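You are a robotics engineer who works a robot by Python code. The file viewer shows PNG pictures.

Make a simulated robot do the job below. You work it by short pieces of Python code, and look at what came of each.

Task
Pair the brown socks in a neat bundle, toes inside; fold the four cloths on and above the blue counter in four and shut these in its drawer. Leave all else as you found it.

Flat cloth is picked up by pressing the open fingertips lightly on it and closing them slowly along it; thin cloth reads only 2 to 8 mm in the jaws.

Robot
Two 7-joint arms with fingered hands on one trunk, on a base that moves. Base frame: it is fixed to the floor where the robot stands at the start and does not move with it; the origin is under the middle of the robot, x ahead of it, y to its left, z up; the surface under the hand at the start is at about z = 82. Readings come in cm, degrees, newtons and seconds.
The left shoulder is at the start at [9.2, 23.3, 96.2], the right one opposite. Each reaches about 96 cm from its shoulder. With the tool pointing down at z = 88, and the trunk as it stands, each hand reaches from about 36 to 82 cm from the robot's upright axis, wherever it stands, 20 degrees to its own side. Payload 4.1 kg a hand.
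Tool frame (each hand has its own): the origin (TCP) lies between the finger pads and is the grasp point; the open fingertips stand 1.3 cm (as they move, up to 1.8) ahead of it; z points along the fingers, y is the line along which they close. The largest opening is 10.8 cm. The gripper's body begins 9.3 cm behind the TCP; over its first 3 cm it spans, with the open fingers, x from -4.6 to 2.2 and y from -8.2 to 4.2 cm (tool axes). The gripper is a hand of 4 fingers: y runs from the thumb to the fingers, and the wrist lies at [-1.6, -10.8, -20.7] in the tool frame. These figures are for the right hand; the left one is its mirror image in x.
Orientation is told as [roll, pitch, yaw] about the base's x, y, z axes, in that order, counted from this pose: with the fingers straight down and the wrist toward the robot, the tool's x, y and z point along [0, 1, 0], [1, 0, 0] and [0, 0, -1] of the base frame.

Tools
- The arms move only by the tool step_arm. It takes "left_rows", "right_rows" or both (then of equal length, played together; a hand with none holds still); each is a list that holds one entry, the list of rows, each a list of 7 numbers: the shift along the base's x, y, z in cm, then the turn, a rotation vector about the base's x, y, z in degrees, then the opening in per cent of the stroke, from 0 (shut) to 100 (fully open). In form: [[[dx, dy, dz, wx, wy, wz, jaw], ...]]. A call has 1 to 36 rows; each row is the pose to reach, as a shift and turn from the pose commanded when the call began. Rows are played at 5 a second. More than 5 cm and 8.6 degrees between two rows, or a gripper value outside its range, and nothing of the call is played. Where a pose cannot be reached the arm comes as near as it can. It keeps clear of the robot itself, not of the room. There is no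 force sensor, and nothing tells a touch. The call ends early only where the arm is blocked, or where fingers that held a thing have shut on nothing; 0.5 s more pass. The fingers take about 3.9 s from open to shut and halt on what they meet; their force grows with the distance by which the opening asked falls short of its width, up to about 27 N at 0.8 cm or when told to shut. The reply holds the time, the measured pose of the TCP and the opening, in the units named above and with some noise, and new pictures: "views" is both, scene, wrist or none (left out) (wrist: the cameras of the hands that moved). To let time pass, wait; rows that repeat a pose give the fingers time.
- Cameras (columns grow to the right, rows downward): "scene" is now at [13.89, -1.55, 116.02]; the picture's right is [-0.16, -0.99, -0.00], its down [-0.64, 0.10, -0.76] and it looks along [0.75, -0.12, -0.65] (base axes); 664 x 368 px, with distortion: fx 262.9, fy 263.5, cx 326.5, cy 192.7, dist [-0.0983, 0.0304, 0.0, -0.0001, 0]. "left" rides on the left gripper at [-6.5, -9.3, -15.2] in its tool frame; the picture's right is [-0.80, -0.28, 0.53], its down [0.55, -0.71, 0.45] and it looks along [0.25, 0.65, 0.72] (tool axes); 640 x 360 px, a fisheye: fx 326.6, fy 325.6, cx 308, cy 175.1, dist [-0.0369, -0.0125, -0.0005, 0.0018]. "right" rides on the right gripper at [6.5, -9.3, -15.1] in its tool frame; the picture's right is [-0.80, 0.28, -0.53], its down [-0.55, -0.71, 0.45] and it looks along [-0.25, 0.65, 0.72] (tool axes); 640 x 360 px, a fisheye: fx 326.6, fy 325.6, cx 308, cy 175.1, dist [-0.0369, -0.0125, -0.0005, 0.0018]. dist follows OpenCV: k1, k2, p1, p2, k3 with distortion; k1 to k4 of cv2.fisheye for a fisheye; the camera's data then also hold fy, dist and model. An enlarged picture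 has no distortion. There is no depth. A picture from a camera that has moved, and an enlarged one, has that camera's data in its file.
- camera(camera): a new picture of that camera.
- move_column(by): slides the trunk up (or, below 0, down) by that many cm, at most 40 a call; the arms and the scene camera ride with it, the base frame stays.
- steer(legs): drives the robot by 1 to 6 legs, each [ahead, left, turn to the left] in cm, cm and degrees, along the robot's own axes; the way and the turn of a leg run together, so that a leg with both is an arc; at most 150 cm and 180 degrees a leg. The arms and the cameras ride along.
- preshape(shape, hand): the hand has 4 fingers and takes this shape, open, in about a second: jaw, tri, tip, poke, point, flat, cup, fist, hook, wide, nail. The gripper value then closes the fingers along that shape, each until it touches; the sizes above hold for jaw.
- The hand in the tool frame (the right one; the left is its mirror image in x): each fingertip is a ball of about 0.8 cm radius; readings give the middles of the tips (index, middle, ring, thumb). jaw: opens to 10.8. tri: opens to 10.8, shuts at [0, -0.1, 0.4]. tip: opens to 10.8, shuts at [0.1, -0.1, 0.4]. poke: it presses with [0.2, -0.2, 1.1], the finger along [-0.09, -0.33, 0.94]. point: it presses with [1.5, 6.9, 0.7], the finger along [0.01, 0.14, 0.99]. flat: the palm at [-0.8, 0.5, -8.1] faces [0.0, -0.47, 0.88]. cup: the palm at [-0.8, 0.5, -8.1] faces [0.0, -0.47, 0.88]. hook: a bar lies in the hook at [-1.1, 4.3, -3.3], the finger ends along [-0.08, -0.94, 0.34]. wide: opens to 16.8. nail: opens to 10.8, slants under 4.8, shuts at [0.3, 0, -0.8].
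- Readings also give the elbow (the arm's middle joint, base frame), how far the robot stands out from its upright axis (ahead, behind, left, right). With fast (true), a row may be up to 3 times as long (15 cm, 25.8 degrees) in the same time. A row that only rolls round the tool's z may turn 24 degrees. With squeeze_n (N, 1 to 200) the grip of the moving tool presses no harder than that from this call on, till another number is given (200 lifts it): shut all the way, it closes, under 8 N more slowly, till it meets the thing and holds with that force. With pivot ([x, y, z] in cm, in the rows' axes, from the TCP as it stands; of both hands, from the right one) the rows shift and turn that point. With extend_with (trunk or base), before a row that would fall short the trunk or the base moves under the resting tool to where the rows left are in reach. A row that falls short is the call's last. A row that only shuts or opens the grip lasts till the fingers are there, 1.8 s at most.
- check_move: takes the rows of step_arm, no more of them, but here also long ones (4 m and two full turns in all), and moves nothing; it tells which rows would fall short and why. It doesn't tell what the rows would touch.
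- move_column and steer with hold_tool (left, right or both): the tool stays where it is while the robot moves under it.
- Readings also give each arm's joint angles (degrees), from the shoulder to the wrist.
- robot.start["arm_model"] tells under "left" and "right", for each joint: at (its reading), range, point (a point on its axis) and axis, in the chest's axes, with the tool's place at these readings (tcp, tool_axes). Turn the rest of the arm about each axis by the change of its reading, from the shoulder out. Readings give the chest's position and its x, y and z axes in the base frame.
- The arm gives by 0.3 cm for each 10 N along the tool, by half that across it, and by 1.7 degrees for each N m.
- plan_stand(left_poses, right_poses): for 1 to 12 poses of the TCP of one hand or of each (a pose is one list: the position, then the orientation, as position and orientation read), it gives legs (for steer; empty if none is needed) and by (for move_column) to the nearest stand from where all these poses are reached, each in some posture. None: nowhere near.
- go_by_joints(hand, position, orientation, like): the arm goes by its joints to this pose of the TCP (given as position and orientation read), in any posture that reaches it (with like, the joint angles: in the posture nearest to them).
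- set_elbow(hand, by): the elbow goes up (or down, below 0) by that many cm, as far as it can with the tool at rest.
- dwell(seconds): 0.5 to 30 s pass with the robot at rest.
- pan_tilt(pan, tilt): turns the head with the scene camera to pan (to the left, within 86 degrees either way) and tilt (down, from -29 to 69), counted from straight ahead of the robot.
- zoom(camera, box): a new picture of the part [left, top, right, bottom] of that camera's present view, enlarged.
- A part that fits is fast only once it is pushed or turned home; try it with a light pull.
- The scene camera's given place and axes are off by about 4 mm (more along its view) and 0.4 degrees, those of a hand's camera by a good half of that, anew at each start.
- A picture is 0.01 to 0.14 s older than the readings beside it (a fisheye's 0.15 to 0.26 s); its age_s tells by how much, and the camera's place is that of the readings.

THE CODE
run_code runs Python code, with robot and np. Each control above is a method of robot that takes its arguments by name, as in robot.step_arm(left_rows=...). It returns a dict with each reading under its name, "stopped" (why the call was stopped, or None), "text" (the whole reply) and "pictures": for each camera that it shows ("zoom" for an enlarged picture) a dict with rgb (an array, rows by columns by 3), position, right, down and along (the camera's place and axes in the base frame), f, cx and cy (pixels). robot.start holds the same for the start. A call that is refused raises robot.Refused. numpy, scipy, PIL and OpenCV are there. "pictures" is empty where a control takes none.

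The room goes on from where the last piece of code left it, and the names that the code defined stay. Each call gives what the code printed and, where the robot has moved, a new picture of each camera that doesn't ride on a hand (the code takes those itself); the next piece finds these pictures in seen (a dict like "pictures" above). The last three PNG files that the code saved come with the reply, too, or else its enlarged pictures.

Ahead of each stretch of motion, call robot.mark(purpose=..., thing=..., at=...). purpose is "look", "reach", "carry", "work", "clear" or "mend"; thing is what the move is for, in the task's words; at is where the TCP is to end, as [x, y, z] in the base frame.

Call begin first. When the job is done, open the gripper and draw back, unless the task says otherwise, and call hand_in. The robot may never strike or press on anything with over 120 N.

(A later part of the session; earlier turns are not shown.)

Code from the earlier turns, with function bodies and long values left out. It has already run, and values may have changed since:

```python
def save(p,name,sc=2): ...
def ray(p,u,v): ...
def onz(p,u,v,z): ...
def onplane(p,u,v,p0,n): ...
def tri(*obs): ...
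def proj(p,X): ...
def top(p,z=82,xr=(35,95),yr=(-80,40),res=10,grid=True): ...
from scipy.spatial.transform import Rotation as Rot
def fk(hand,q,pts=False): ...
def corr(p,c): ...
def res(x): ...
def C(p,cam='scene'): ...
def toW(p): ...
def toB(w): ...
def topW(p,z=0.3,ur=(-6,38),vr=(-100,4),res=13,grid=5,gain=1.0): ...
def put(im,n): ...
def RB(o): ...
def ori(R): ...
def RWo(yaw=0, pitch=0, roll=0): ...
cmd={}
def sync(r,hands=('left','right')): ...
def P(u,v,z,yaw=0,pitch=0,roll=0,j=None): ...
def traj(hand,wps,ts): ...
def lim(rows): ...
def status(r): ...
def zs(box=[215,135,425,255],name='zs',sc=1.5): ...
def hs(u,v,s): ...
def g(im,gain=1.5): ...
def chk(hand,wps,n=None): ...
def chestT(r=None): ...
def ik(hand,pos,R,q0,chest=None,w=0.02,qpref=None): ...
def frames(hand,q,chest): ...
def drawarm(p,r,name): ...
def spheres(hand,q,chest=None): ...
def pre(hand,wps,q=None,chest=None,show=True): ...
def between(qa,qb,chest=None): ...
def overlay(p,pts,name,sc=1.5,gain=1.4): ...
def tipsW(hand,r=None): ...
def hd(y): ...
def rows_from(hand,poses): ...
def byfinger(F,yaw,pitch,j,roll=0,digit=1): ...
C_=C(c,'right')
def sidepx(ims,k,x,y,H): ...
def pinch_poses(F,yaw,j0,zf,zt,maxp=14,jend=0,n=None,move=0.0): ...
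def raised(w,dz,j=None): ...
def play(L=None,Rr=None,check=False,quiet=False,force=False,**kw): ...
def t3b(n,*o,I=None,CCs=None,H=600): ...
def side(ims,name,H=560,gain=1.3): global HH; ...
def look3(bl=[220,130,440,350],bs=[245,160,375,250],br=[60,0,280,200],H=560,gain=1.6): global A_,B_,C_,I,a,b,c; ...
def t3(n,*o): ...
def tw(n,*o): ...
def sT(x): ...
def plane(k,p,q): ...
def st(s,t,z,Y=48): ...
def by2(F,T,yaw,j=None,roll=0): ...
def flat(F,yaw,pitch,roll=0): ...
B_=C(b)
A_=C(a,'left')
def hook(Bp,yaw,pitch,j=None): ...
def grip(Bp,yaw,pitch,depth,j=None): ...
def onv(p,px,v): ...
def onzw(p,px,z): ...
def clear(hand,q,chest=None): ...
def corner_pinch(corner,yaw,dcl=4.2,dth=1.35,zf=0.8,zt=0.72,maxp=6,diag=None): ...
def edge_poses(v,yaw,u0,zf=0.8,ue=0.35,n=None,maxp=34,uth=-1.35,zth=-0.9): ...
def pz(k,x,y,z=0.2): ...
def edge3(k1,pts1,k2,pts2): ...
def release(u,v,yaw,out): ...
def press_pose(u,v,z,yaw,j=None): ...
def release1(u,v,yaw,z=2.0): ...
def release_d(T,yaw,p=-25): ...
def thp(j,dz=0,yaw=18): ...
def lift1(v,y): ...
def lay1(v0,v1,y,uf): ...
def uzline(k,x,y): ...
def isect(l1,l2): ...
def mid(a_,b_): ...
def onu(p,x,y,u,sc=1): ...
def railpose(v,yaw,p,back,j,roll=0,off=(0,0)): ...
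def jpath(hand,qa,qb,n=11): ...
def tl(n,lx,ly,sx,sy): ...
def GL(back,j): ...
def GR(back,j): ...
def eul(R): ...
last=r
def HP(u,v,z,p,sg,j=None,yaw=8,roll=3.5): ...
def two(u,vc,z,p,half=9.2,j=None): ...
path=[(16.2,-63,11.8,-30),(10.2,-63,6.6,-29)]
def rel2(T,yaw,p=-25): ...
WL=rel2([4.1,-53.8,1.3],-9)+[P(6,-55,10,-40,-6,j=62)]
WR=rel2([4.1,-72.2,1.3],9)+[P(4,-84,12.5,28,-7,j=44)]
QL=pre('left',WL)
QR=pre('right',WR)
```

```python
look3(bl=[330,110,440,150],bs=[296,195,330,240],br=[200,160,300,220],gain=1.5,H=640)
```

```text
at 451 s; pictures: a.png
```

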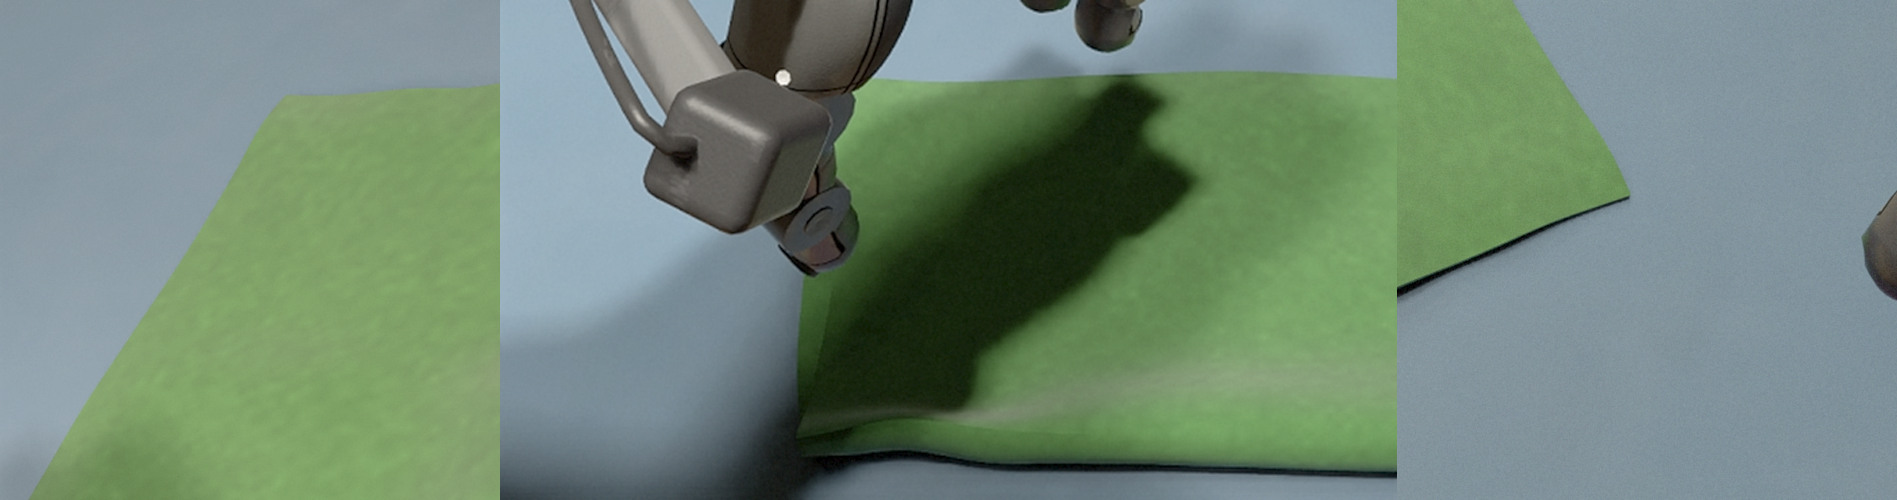

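```python
HANG=[(-39.5,-64.5)]
Wa=[press_pose(8.6,-62,5,-83,80),press_pose(8.6,-62.7,1.3,-88,80)]
Wb=[press_pose(11.2,-62,1.2,-66),press_pose(13.4,-61,1.2,-30),press_pose(13.9,-60.5,1.2,10)]
Q=pre('left',Wa+Wb);print([between(q,last['right_joint angles']) for q in Q])
robot.mark(purpose='work',thing='turn the halved green cloth for its second fold',at=list(Wb[-1][0]))
r=play(L=traj('left',Wa,[9,14]),quiet=True);print(tipsW('left'),toW(np.array(r['left_position']))-toW(cmd['left'][0]),r['left_joint angles'])
r=play(L=traj('left',Wb,[6,13,21]))
look3(bl=[220,60,560,360],bs=[290,165,430,265],br=[40,0,340,240])
put(np.hstack([topW(x,z=0.5,ur=(-3,30),vr=(-75,-47),res=19,gain=1.7) for x in (A_,B_,C_)]),'t')
```

```text
l [ 79  40 -90 107  78 -34   3] 0.0 {}
l [ 77  36 -92 102  84 -32  -9] 0.0 {'top': (4.1, 'thumb')}
l [ 73  37 -92 103  55 -35  30] 0.0 {'top': (4.0, 'thumb')}
l [ 70  35 -91 105  31 -56  76] 0.0 {'top': (4.0, 'thumb')}
l [ 71  26 -90 102  33 -85 111] 0.0 {'top': (4.0, 'thumb')}
[(15.9, 'knuckle', 'knuckle'), (16.7, 'knuckle', 'tcp'), (18.4, 'knuckle', 'tcp'), (17.1, 'cam', 'knuckle'), (10.1, 'cam', 'knuckle')]
[[  7.86 -67.84   0.93]
 [  9.75 -67.74   1.05]
 [ 11.54 -67.63   1.43]
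 [  9.03 -57.54   0.94]] [-0.03  0.    0.05] [102.4, 27.5, -131.9, 101.7, 68.8, 6.5, 25.9]
left W [ 13.83 -60.51   1.34] rpy [ 0.3  -0.8   9.69] w 8.66 err [-0.07 -0.01  0.14] elbowW [ -4.3  -27.53  26.2 ] q [67.3, 25.4, -85.9, 102.5, 30.5, -88.2, 106.8]
   tipsW [[19.02, -60.53, 0.92], [18.67, -58.68, 1.05], [18.33, -56.92, 1.44], [8.65, -60.72, 0.93]]
right W [  3.97 -84.2   12.45] rpy [-0.1  -7.2  27.99] w 4.56 err [-0.03 -0.2  -0.05] elbowW [ -28.96 -117.79   35.9 ] q [35.7, 83.6, -55.2, 139.0, 36.5, -46.0, 54.5]
   tipsW [[6.35, -81.96, 12.46], [7.17, -83.65, 12.41], [8.01, -85.14, 12.76], [1.35, -85.9, 11.72]]
t 459.0 stopped None chest [-48.46 -57.7   38.18]
at 459 s; pictures: scene, a.png, t.png
```

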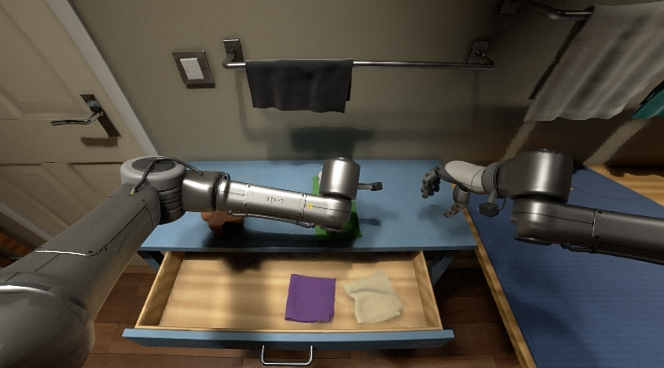

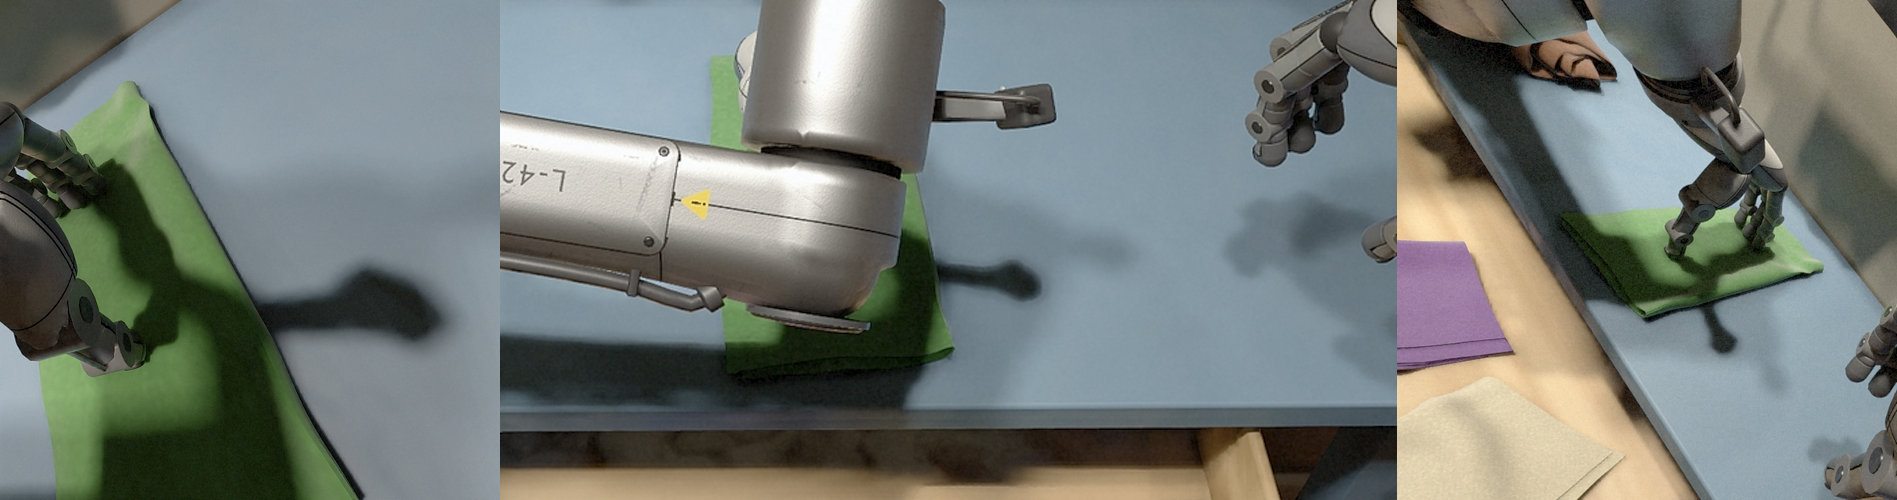

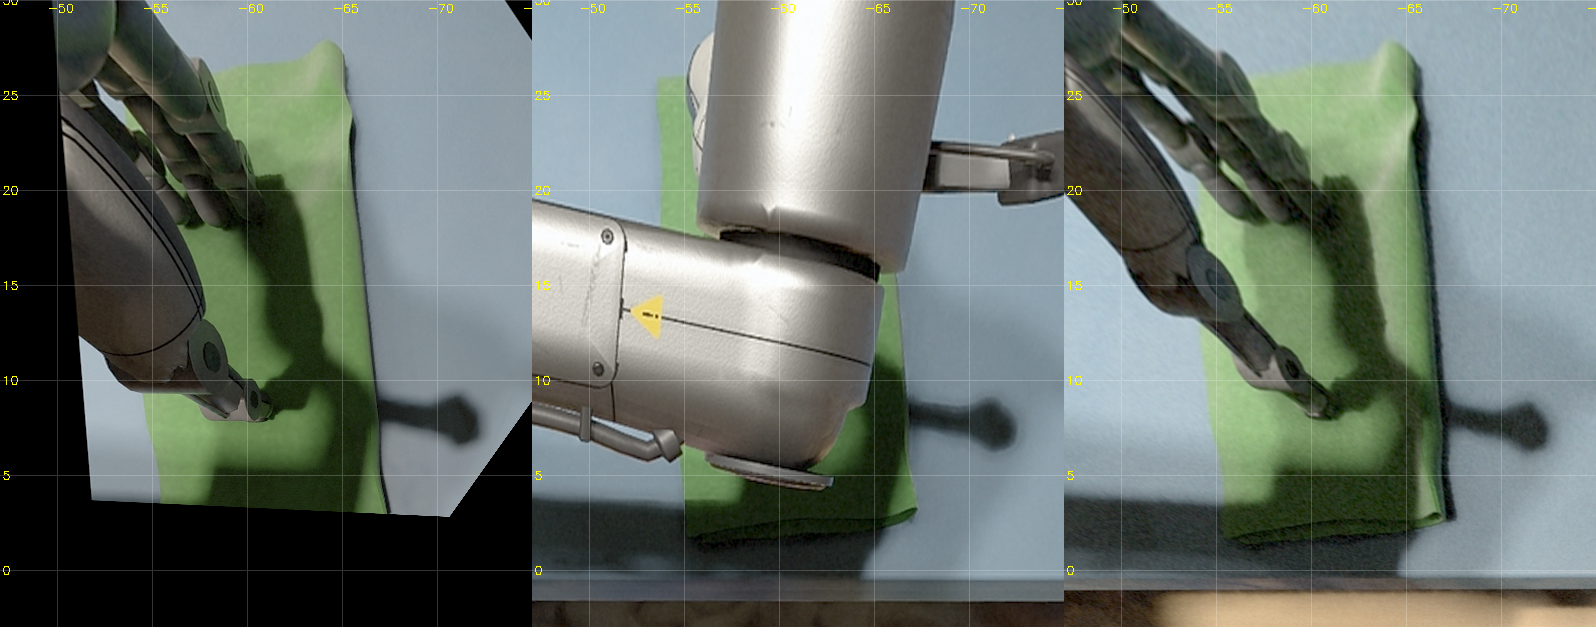

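```python
y2=0
E=edge_poses(-60.2,y2,5.7,zf=0.92,ue=0.45)
pre('left',[E[0],E[-1]])
r=play(L=traj('left',[press_pose(13.9,-60.5,1.2,5.5)],[2]),quiet=True)
robot.mark(purpose='reach',thing='near short edge of the halved green cloth',at=list(E[0][0]))
r=play(L=traj('left',[raised(press_pose(13.2,-60.5,1.2,5),3.2,74),raised(E[0],3.2)],[3,11]),quiet=True);print(tipsW('left'))
look3(bl=[220,130,440,350],bs=[290,165,430,265],br=[40,0,340,240],gain=1.7)
put(np.hstack([topW(x,z=0.5,ur=(-3,30),vr=(-75,-47),res=19,gain=1.7) for x in (A_,B_,C_)]),'t')
```

```text
l [  58   26  -97  120    2 -101  112] 0.0 {'top': (2.8, 'thumb')}
l [  52   21 -105  116  -23 -111  112] 0.0 {'top': (4.8, 'thumb'), 'dfront': (3.7, 'wrist')}
[[  5.62 -60.94   4.08]
 [  5.66 -59.14   3.92]
 [  5.64 -57.49   4.42]
 [ -1.39 -59.89   2.33]]
at 463 s; pictures: scene, a.png, t.png
```

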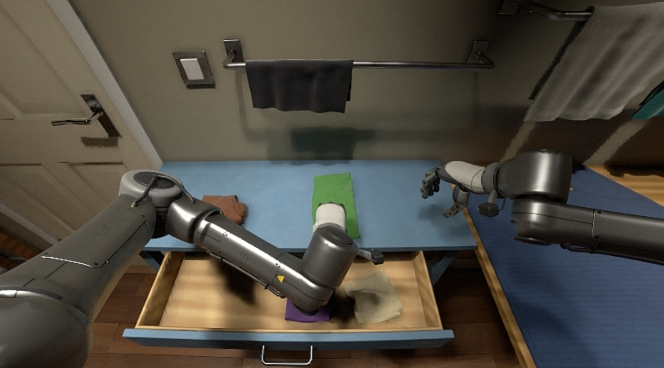

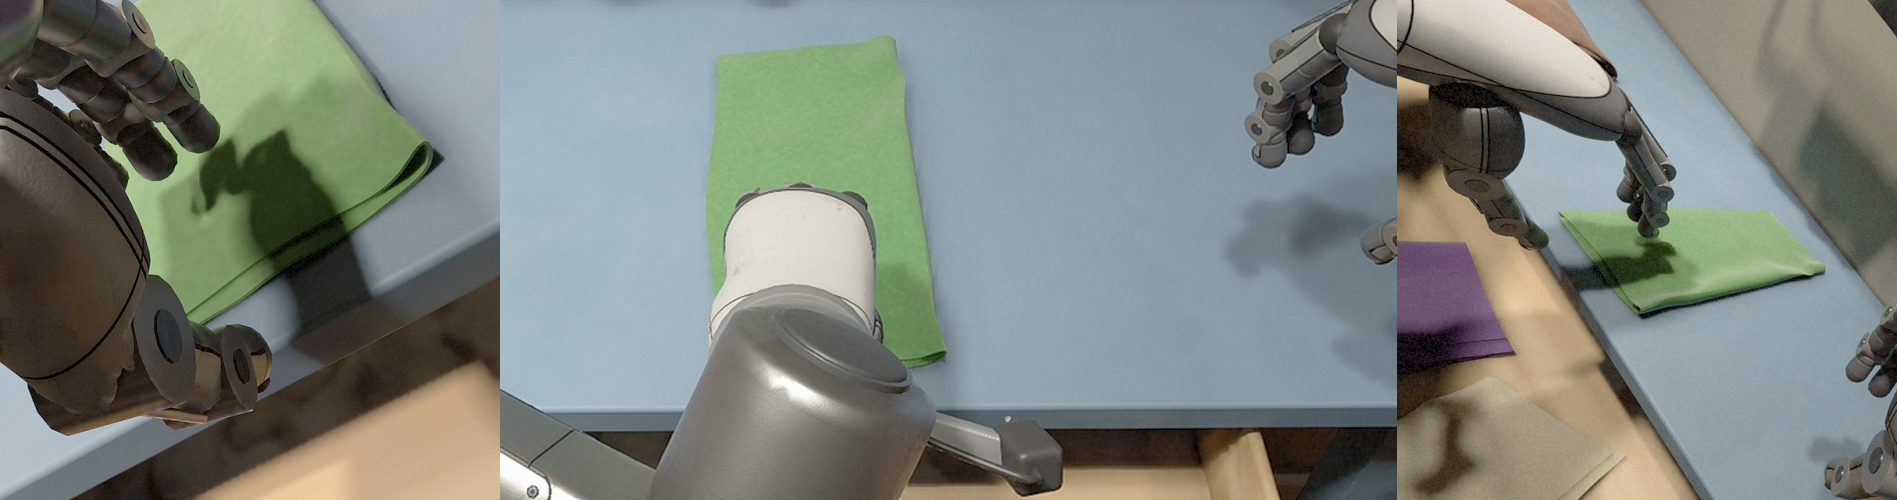

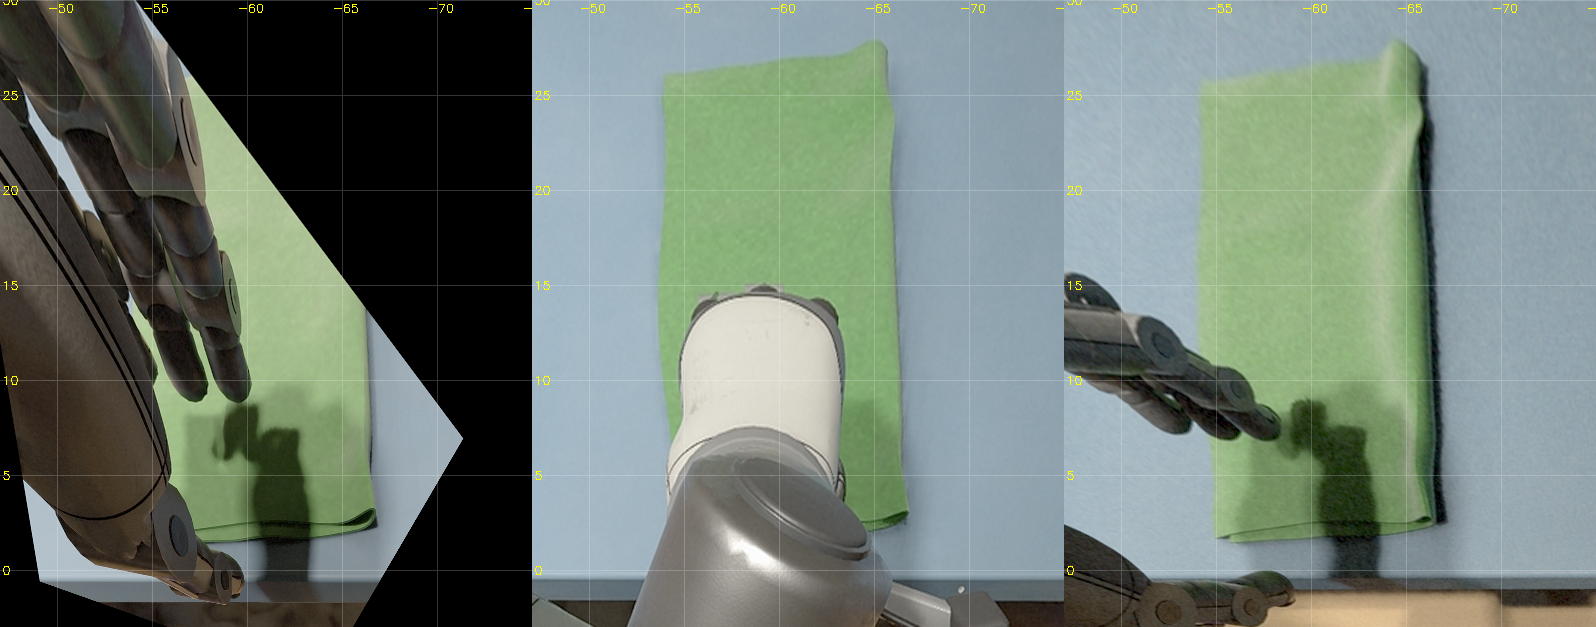

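```python
E=edge_poses(-60.7,y2,5.6,zf=0.9,ue=0.45)
r=play(L=np.vstack([traj('left',[E[0]],[4]),rows_from('left',E[1:])]),squeeze_n=8)
look3(bl=[220,130,440,350],bs=[290,165,430,265],br=[40,0,340,240],gain=1.7)
```

```text
left W [ -0.65 -60.66   0.76] rpy [  0.   -34.     0.09] w 0.3 err [0.02 0.04 0.14] elbowW [ -7.39 -29.29  19.4 ] q [59.7, 19.5, -112.4, 117.7, -15.6, -114.5, 121.7]
   tipsW [[0.22, -61.49, 0.96], [0.39, -59.61, 0.96], [-0.26, -57.97, 1.09], [-1.03, -60.77, 0.2]]
right W [  3.96 -84.16  12.42] rpy [ 0.   -7.1  27.99] w 4.56 err [-0.04 -0.16 -0.08] elbowW [ -28.96 -117.79   35.9 ] q [35.7, 83.5, -55.2, 138.8, 36.5, -45.9, 54.4]
   tipsW [[6.34, -81.91, 12.43], [7.15, -83.61, 12.37], [8.0, -85.1, 12.72], [1.33, -85.85, 11.7]]
t 468.0 stopped None chest [-48.54 -57.66  38.23]
at 468 s; pictures: scene, a.png
```

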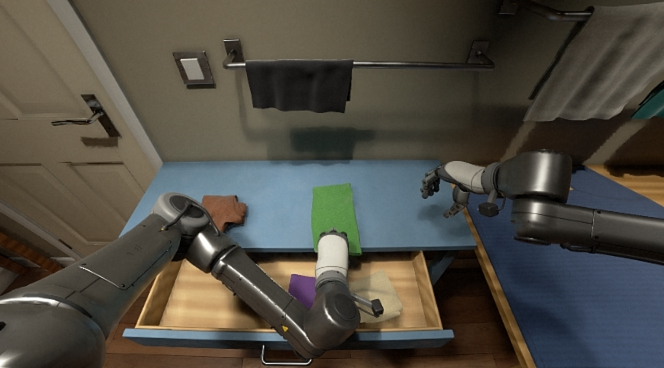

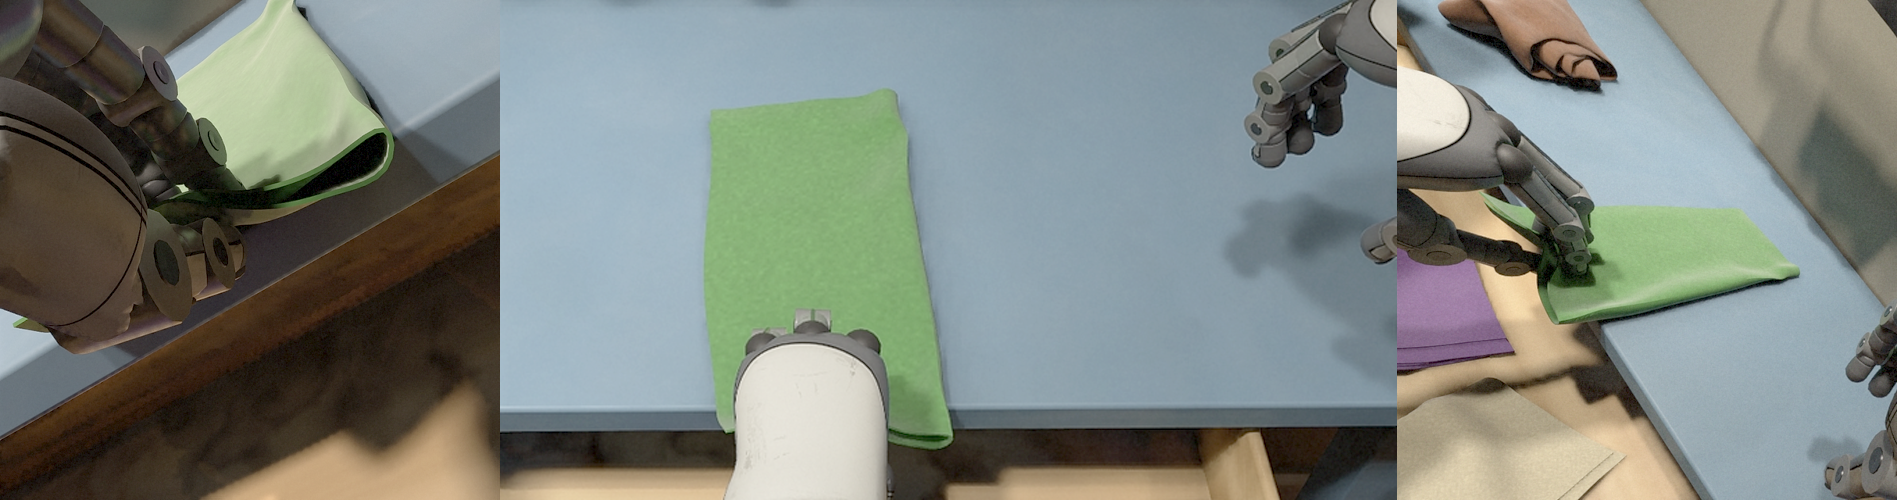

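```python
v2=-60.7
robot.mark(purpose='work',thing='fold the green cloth in four',at=list(toB([14,-60,2.7])))
W=[P(-1.4,v2,4.5,-1,-23),P(-1.0,v2,8.6,-1,-11),P(3.8,v2+0.2,10.6,1,4)]
r=play(L=traj('left',W,[4,8,13]))
look3(bl=[220,100,500,360],bs=[290,165,430,265],br=[40,0,340,240],gain=1.7)
put(np.hstack([topW(x,z=0.4,ur=(-3,30),vr=(-75,-47),res=19,gain=1.7) for x in (A_,B_,C_)]),'t')
```

```text
left W [  3.84 -60.53  10.57] rpy [-0.1   4.1   1.19] w 0.19 err [ 0.04 -0.03 -0.03] elbowW [ -4.44 -25.08  27.3 ] q [66.8, 29.2, -75.1, 125.4, 38.7, -103.2, 103.2]
   tipsW [[4.66, -61.36, 10.09], [4.53, -59.65, 10.21], [3.96, -57.84, 10.47], [3.23, -60.63, 10.41]]
right W [  3.96 -84.16  12.43] rpy [ 0.   -7.1  27.99] w 4.56 err [-0.04 -0.16 -0.07] elbowW [ -29.06 -117.77   36.  ] q [35.7, 83.6, -55.2, 139.0, 36.6, -45.9, 54.4]
   tipsW [[6.34, -81.91, 12.44], [7.15, -83.61, 12.38], [8.0, -85.1, 12.73], [1.33, -85.85, 11.71]]
t 471.2 stopped None chest [-48.47 -57.66  38.19]
at 471 s; pictures: scene, a.png, t.png
```

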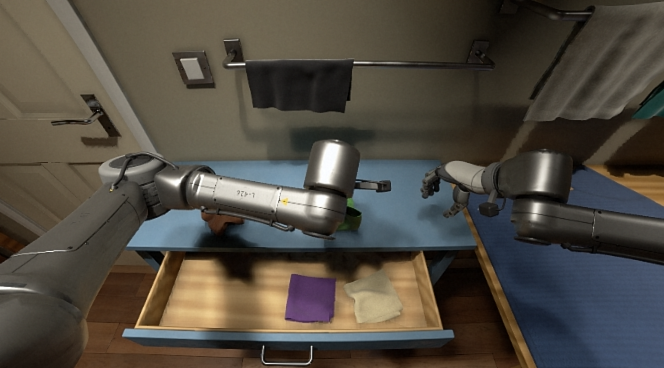

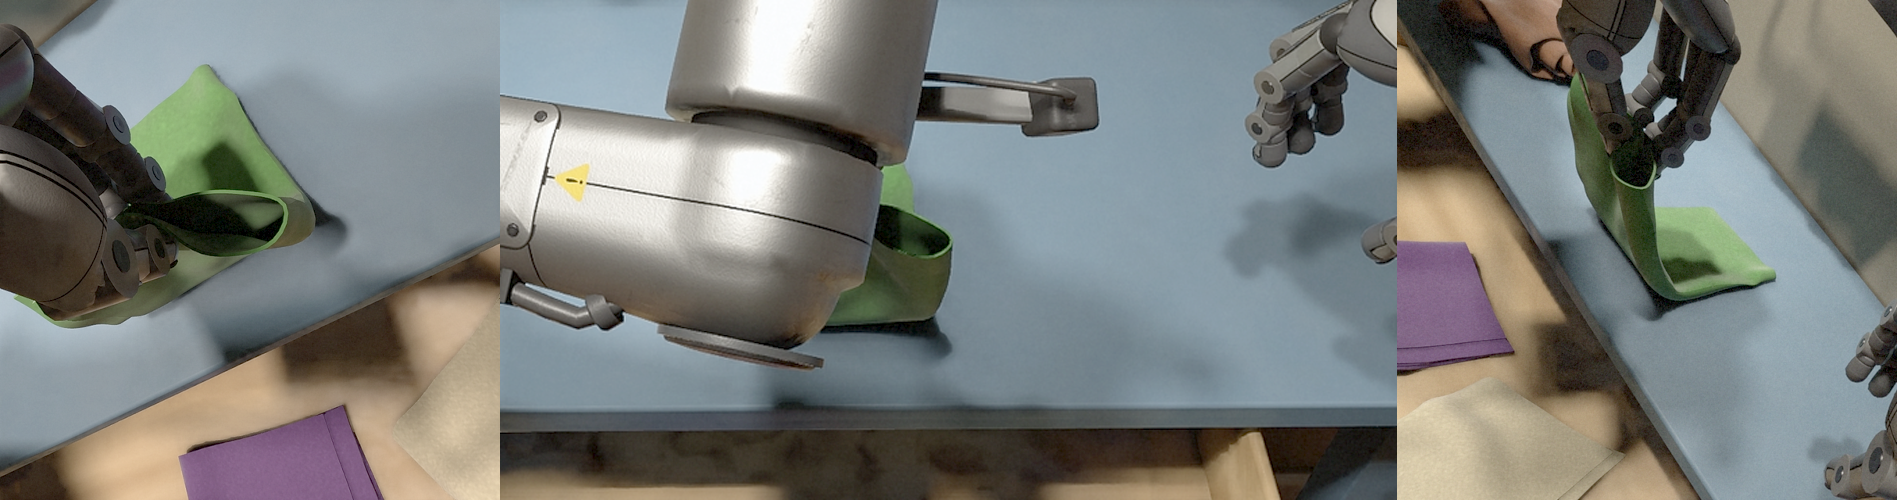

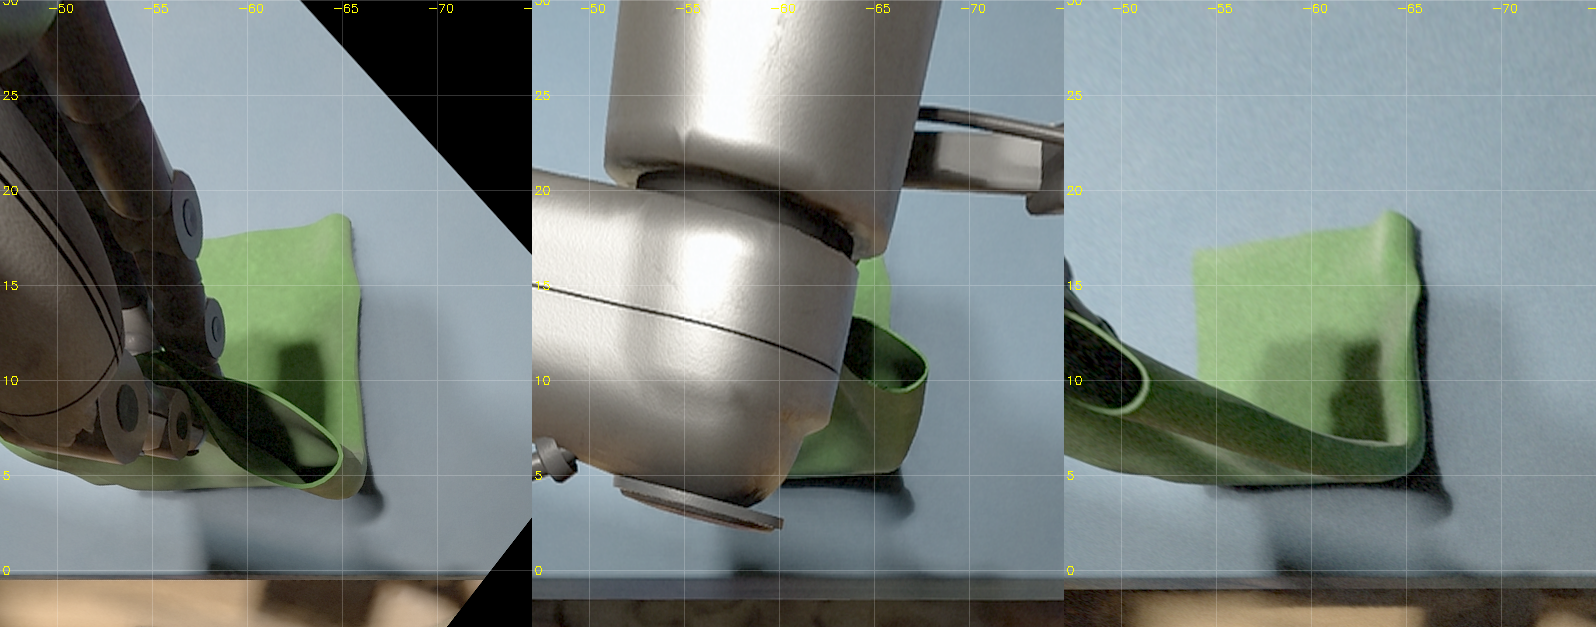

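```python
uf=15.0;v3=-60.0;y3=7
W=[P(9,-60.3,9,3,12),P(uf-1.7,-60.1,5.8,6,20),P(uf,v3,2.8,y3,25)]
pre('left',W)
r=play(L=traj('left',W,[5,10,15]))
look3(bl=[270,110,410,250],bs=[305,180,370,235],br=[130,60,260,180],gain=1.9)
```

```text
l [ 69  29 -73 112  48 -95  96] 0.0 {}
l [ 70  27 -72  97  57 -88  89] 0.0 {}
l [ 69  24 -73  88  61 -85  84] 0.0 {'hang': (2.9, 'wrist')}
left W [ 15.06 -59.97   2.78] rpy [ 0.1  25.1   6.89] w 0.19 err [ 0.06  0.03 -0.02] elbowW [ -4.08 -28.77  26.4 ] q [67.0, 23.4, -69.2, 88.3, 58.1, -87.8, 82.3]
   tipsW [[15.73, -60.73, 2.05], [15.48, -59.04, 2.19], [14.87, -57.28, 2.64], [14.45, -60.13, 2.85]]
right W [  3.98 -84.18  12.41] rpy [ 0.   -7.1  27.99] w 4.56 err [-0.02 -0.18 -0.09] elbowW [ -29.06 -117.77   36.  ] q [35.7, 83.7, -55.2, 139.1, 36.6, -45.9, 54.5]
   tipsW [[6.35, -81.93, 12.42], [7.17, -83.62, 12.36], [8.02, -85.11, 12.71], [1.35, -85.87, 11.69]]
t 474.8 stopped None chest [-48.4  -57.68  38.15]
at 475 s; pictures: scene, a.png
```

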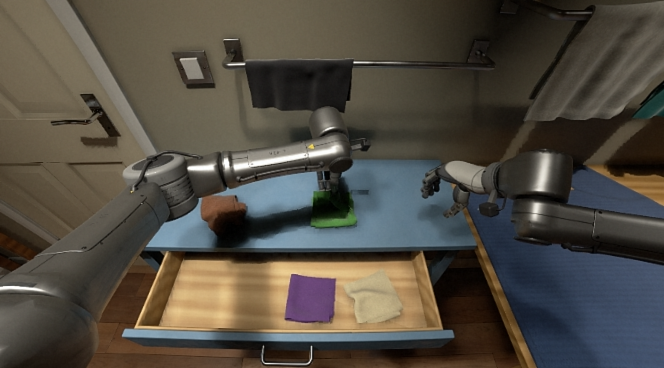

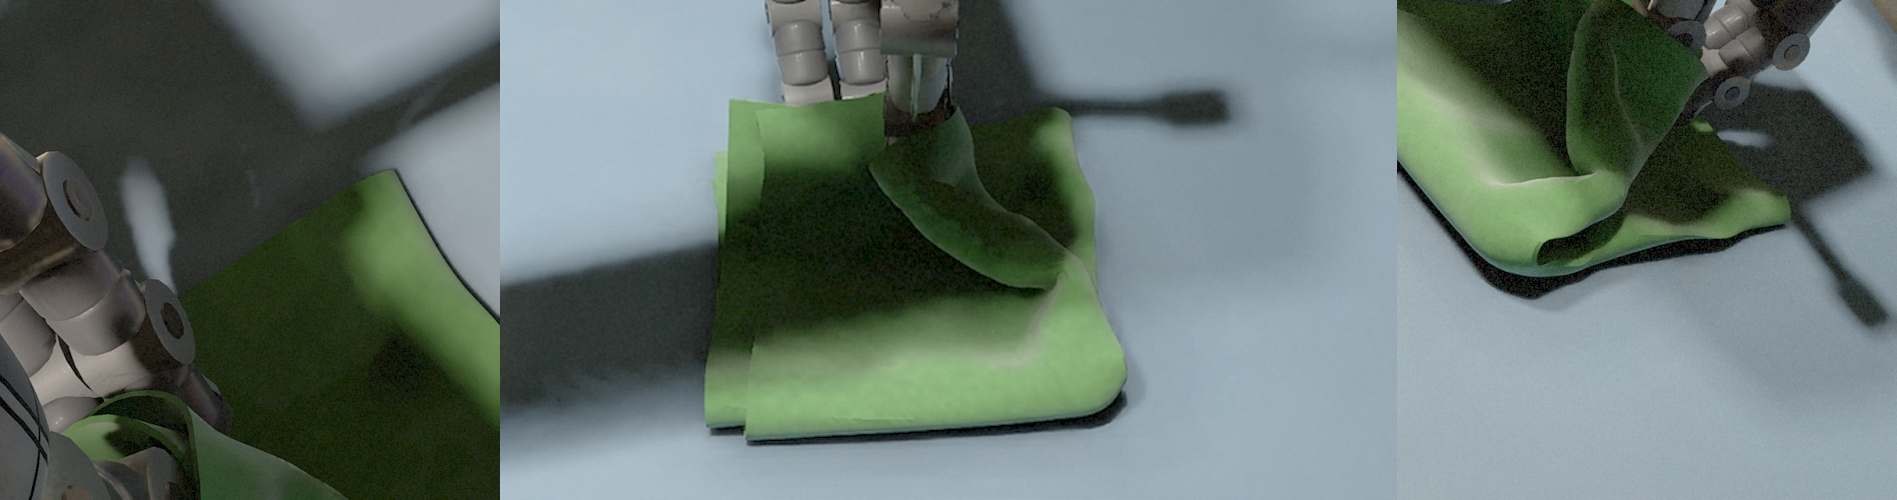

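```python
t3('kink',(1,1066,265),(2,1610,178));t3('bottom FR',(0,392,170),(1,1060,110),(2,1785,200))
look3(bl=[240,160,480,360],bs=[305,180,370,235],br=[110,20,260,180],gain=1.9,H=640)
```

```text
kink [ 10.09 -64.51   3.  ] [0.0, 0.0]
bottom FR [ 18.01 -65.16   1.24] [0.32, 0.2, 0.15]
at 475 s; pictures: a.png
```

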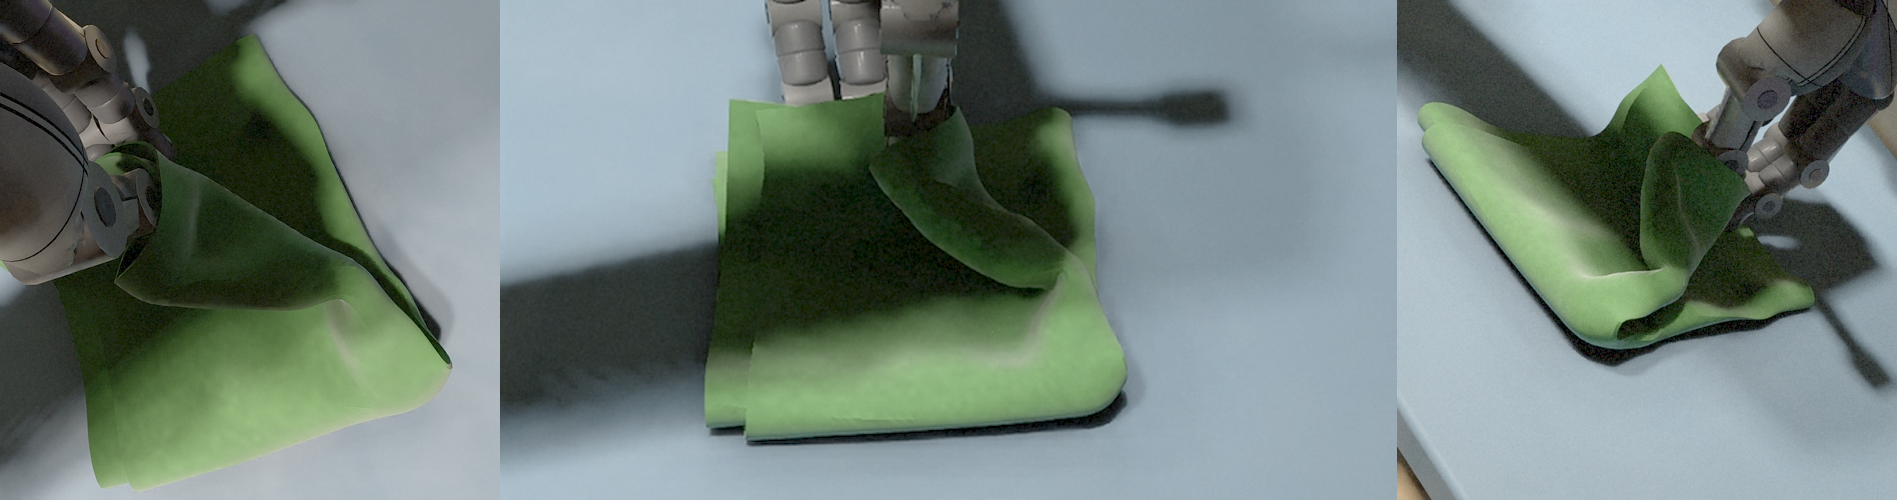

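```python
robot.mark(purpose='mend',thing='uncurl the corner of the green cloth',at=list(toB([6.5,-60,11.3])))
W=[P(12.3,-60.0,7.2,10,15),P(7,-60.0,11.3,14,0)]
pre('left',W)
r=play(L=traj('left',W,[4,10]))
look3(bl=[220,100,500,360],bs=[290,165,430,265],br=[60,0,300,220],gain=1.9,H=640)
```

```text
l [ 66  26 -69 103  49 -96  94] 0.0 {}
l [  65   25  -72  119   34 -112  108] 0.0 {}
left W [  7.06 -59.99  11.26] rpy [ 0.1   0.2  14.19] w 0.0 err [ 0.06  0.01 -0.04] elbowW [ -3.08 -26.8   30.8 ] q [72.8, 28.4, -79.5, 120.8, 41.2, -105.9, 116.3]
   tipsW [[7.88, -60.67, 10.8], [7.4, -58.89, 10.86], [6.44, -57.38, 11.09], [6.37, -60.25, 10.94]]
right W [  3.98 -84.18  12.4 ] rpy [ 0.   -7.1  27.99] w 4.56 err [-0.02 -0.18 -0.1 ] elbowW [ -29.06 -117.77   36.  ] q [35.6, 83.6, -55.2, 138.9, 36.5, -45.9, 54.4]
   tipsW [[6.35, -81.93, 12.41], [7.17, -83.62, 12.35], [8.02, -85.11, 12.7], [1.35, -85.87, 11.68]]
t 477.3 stopped None chest [-48.45 -57.67  38.22]
at 478 s; pictures: scene, a.png
```

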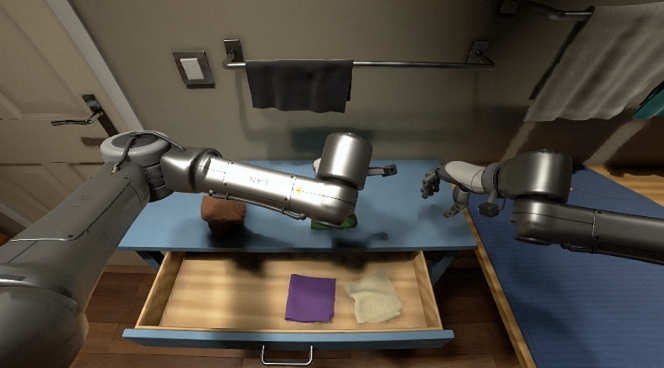

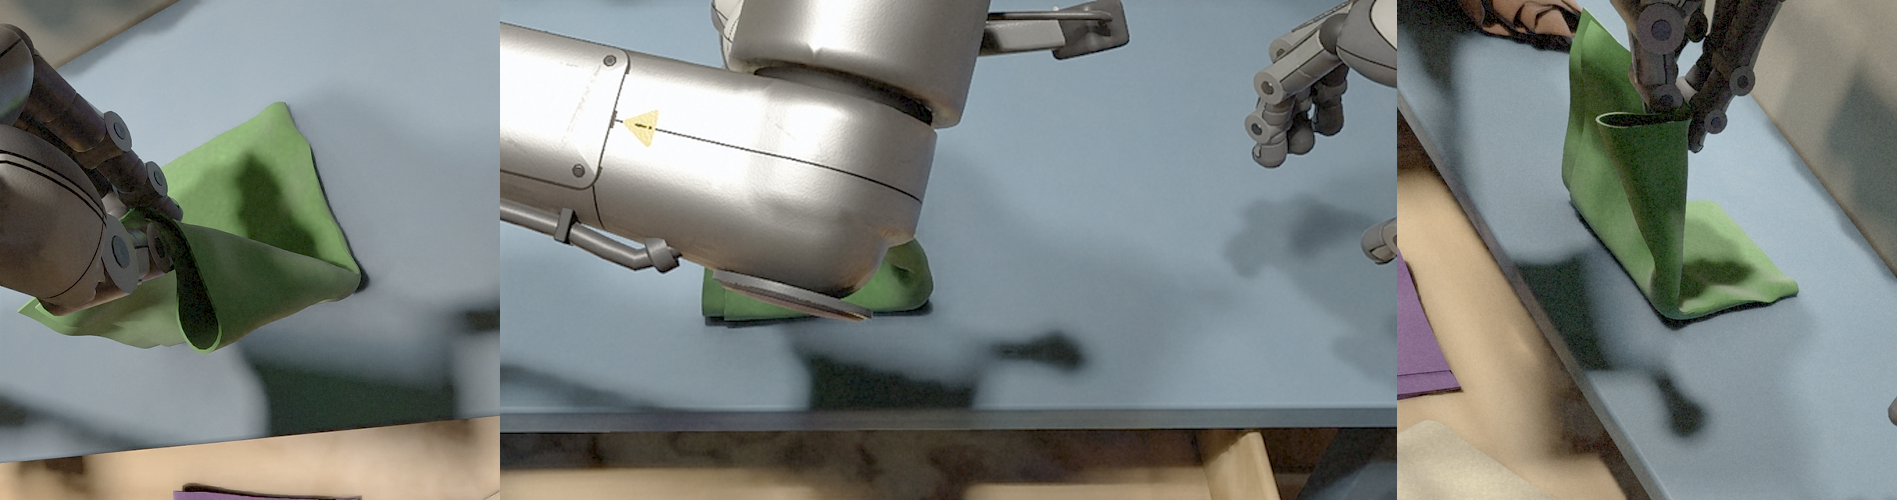

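```python
W=[P(8,-63.5,11.6,26,10,roll=0)]
pre('left',W);print(chk('left',W))
print(between(pre('left',W,show=False)[0],last['right_joint angles']))
r=play(L=traj('left',W,[6]))
look3(bl=[220,100,500,360],bs=[290,165,430,265],br=[60,0,300,220],gain=1.9,H=640)
```

```text
l [  77   23  -76  110   56 -105  124] 0.0 {}
['every row is in reach']
(9.0, 'cam', 'knuckle')
left W [  8.08 -63.54  11.58] rpy [ 0.3   9.8  25.99] w 0.0 err [ 0.08 -0.04 -0.02] elbowW [ -1.55 -30.86  35.9 ] q [81.9, 24.9, -81.0, 110.6, 60.1, -100.3, 127.2]
   tipsW [[8.92, -64.1, 10.95], [8.06, -62.4, 11.03], [6.92, -61.13, 11.42], [7.34, -64.07, 11.47]]
right W [  3.99 -84.2   12.46] rpy [ 0.   -7.2  27.99] w 4.56 err [-0.01 -0.2  -0.04] elbowW [ -29.06 -117.77   36.  ] q [35.7, 83.6, -55.2, 139.0, 36.6, -46.0, 54.5]
   tipsW [[6.36, -81.95, 12.48], [7.18, -83.64, 12.42], [8.02, -85.13, 12.76], [1.36, -85.89, 11.73]]
t 479.3 stopped None chest [-48.43 -57.72  38.18]
at 480 s; pictures: scene, a.png
```

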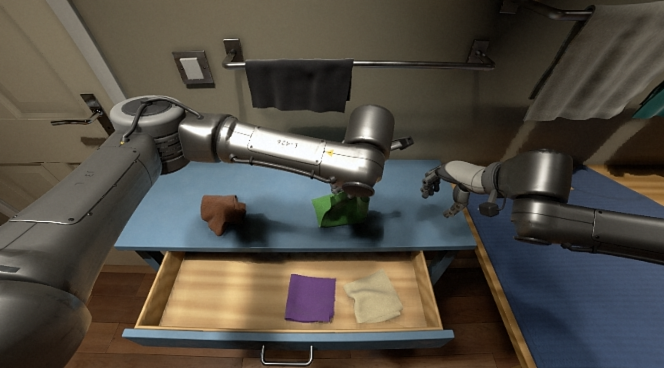

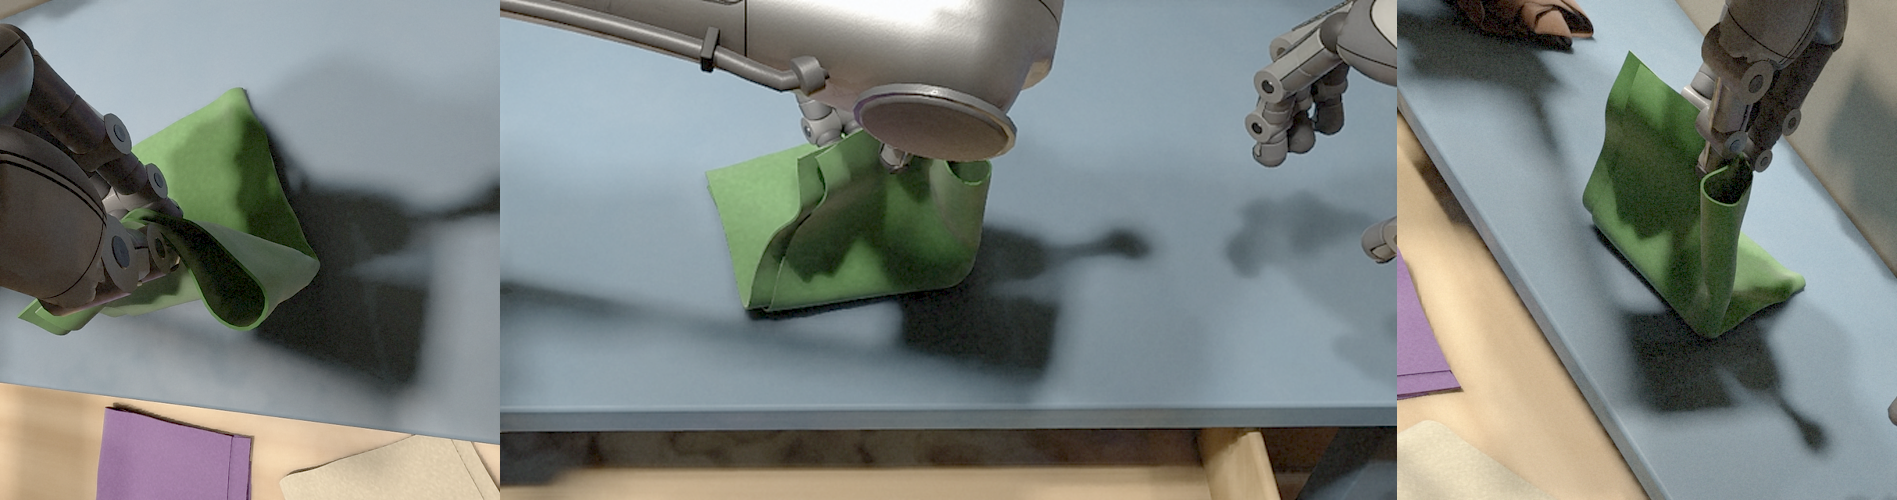

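```python
t3('FR',(0,237,90),(2,1800,280));print('FL',pz(1,707,172,0.4),'base L',pz(1,748,310,0.5),'base R',pz(1,960,285,0.8))
W=[P(12.3,-62.8,8.6,28,16)]
r=play(L=traj('left',W,[6]),quiet=True)
look3(bl=[220,100,500,360],bs=[290,165,430,265],br=[60,0,300,220],gain=1.9,H=640)
```

```text
FR [ 19.11 -64.49   0.93] [0.13, 0.13]
FL [ 15.92 -53.64   0.4 ] base L [  5.78 -56.22   0.5 ] base R [  7.14 -67.93   0.8 ]
at 482 s; pictures: scene, a.png
```

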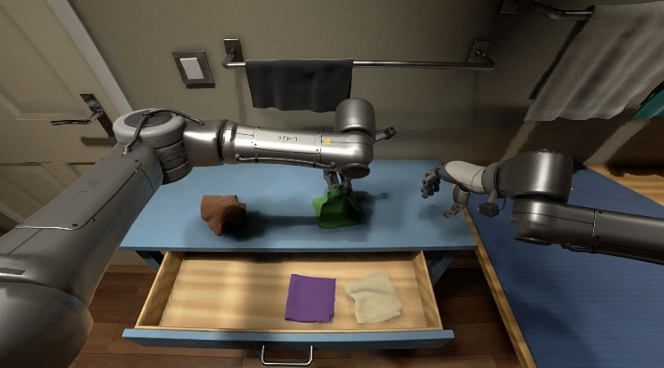

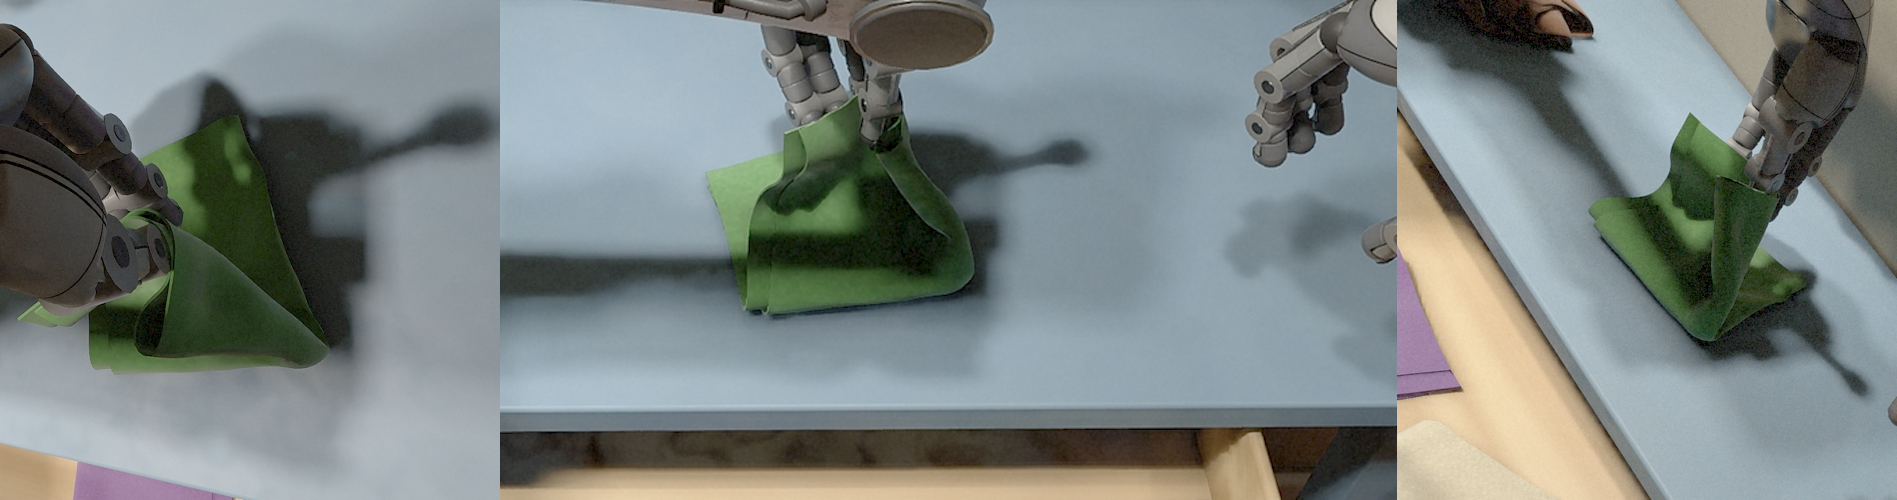

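```python
t3('tube end',(0,147,352),(2,1719,178))
ax=hd(15);nr=np.array([ax[1],-ax[0]])   # along the fold, and to its right
B0=np.array([6.9,-67.7])
def pusher(th,p,rad=6.5,ins=1.7,off=1.9):
    t=np.radians(th);s=rad*np.cos(t)-off*np.sin(t);z=1.3+rad*np.sin(t)+off*np.cos(t)
    xy=B0+ax*s-nr*ins
    R=RWo(24,p,0)@Rot.from_euler('y',14,degrees=True).as_matrix()
    return [toB([*xy,z]),R,8]
Lp=[P(8,-63.5,11.6,26,10),P(12.2,-61.8,9.0,22,16),P(14.3,-60.3,6.0,19,21),P(15.2,-59.7,2.9,17,25)]
Rp=[pusher(95,-45),pusher(58,-40),pusher(30,-35),pusher(5,-30)]
QL=pre('left',Lp);QR=pre('right',Rp);print([between(a_,b_) for a_,b_ in zip(QL,QR)]);print([toW(w[0]) for w in Rp])
print(toW(np.array(frames('right',QR[0],chestT())[0])))
```

```text
tube end [  8.22 -63.5   10.42] [0.04, 0.04]
l [  80   24  -79  110   59 -102  126] 0.0 {}
l [ 78  27 -79 101  61 -92 113] 0.0 {}
l [ 77  27 -80  95  64 -85 104] 0.0 {'hang': (5.4, 'wrist')}
l [ 75  26 -81  89  67 -80  97] 0.0 {'hang': (2.9, 'wrist')}
r [ 24  58 -66 119 -57 -32 118] 0.0 {'dR': (5.7, 'wrist')}
r [ 30  55 -66 117 -39 -31 105] 0.0 {}
r [ 33  52 -67 114 -26 -31  96] 0.0 {}
r [ 36  50 -68 111 -16 -31  90] 0.0 {'top': (4.0, 'thumb')}
[(2.1, 'thumb', 'knuckle'), (2.2, 'thumb', 'knuckle'), (2.6, 'thumb', 'knuckle'), (2.6, 'thumb', 'knuckle')]
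[array([  4.08, -66.69,   7.61]), array([  8.23, -65.58,   7.82]), array([ 10.98, -64.85,   6.2 ]), array([ 12.55, -64.42,   3.76])]
[[ -41.79  -74.11   38.17]
 [ -40.91  -81.42   38.36]
 [ -37.33  -90.9    32.95]
 [ -27.02 -111.28   18.58]
 [ -21.11 -103.38   13.64]
 [ -12.95  -81.48   13.89]
 [  -8.49  -78.33   13.21]]
at 482 s; pictures: none, as the robot has not moved
```

```python
robot.mark(purpose='mend',thing='push the stiff side of the green cloth over with the right hand',at=list(Rp[-1][0]))
w0=[toB([0.8,-68.2,7.8]),Rp[0][1],8]
mid_=P(0,-77,11,26,-28,j=24)
pre('right',[mid_,w0])
r=play(L=traj('left',[P(7.6,-63.7,11.7,26,8)]*2,[6,12]),Rr=traj('right',[mid_,w0],[6,12]))
look3(bl=[220,100,500,360],bs=[290,165,430,265],br=[160,60,420,300],gain=1.9,H=640)
```

```text
r [ 23  75 -63 141 -19 -45  85] 0.0 {}
r [ 21  62 -67 123 -61 -33 120] 0.0 {}
left W [  7.61 -63.69  11.66] rpy [ 0.1   8.1  26.29] w 0.0 err [ 0.01  0.01 -0.04] elbowW [ -1.43 -31.39  36.8 ] q [83.4, 24.5, -82.9, 111.6, 60.0, -100.3, 129.8]
   tipsW [[8.47, -64.23, 11.05], [7.6, -62.63, 11.09], [6.44, -61.28, 11.49], [7.0, -64.08, 11.48]]
right W [  0.83 -68.36   7.83] rpy [ 14.   -45.    23.99] w 0.91 err [ 0.03 -0.16  0.03] elbowW [ -39.82 -106.48    9.2 ] q [-0.3, 44.0, -42.2, 127.5, -29.1, -21.3, 70.2]
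   tipsW [[1.33, -67.19, 8.45], [2.32, -68.76, 8.14], [3.2, -70.21, 8.37], [0.2, -68.41, 7.01]]
t 485.4 stopped None chest [-48.48 -57.63  38.18]
at 485 s; pictures: scene, a.png
```

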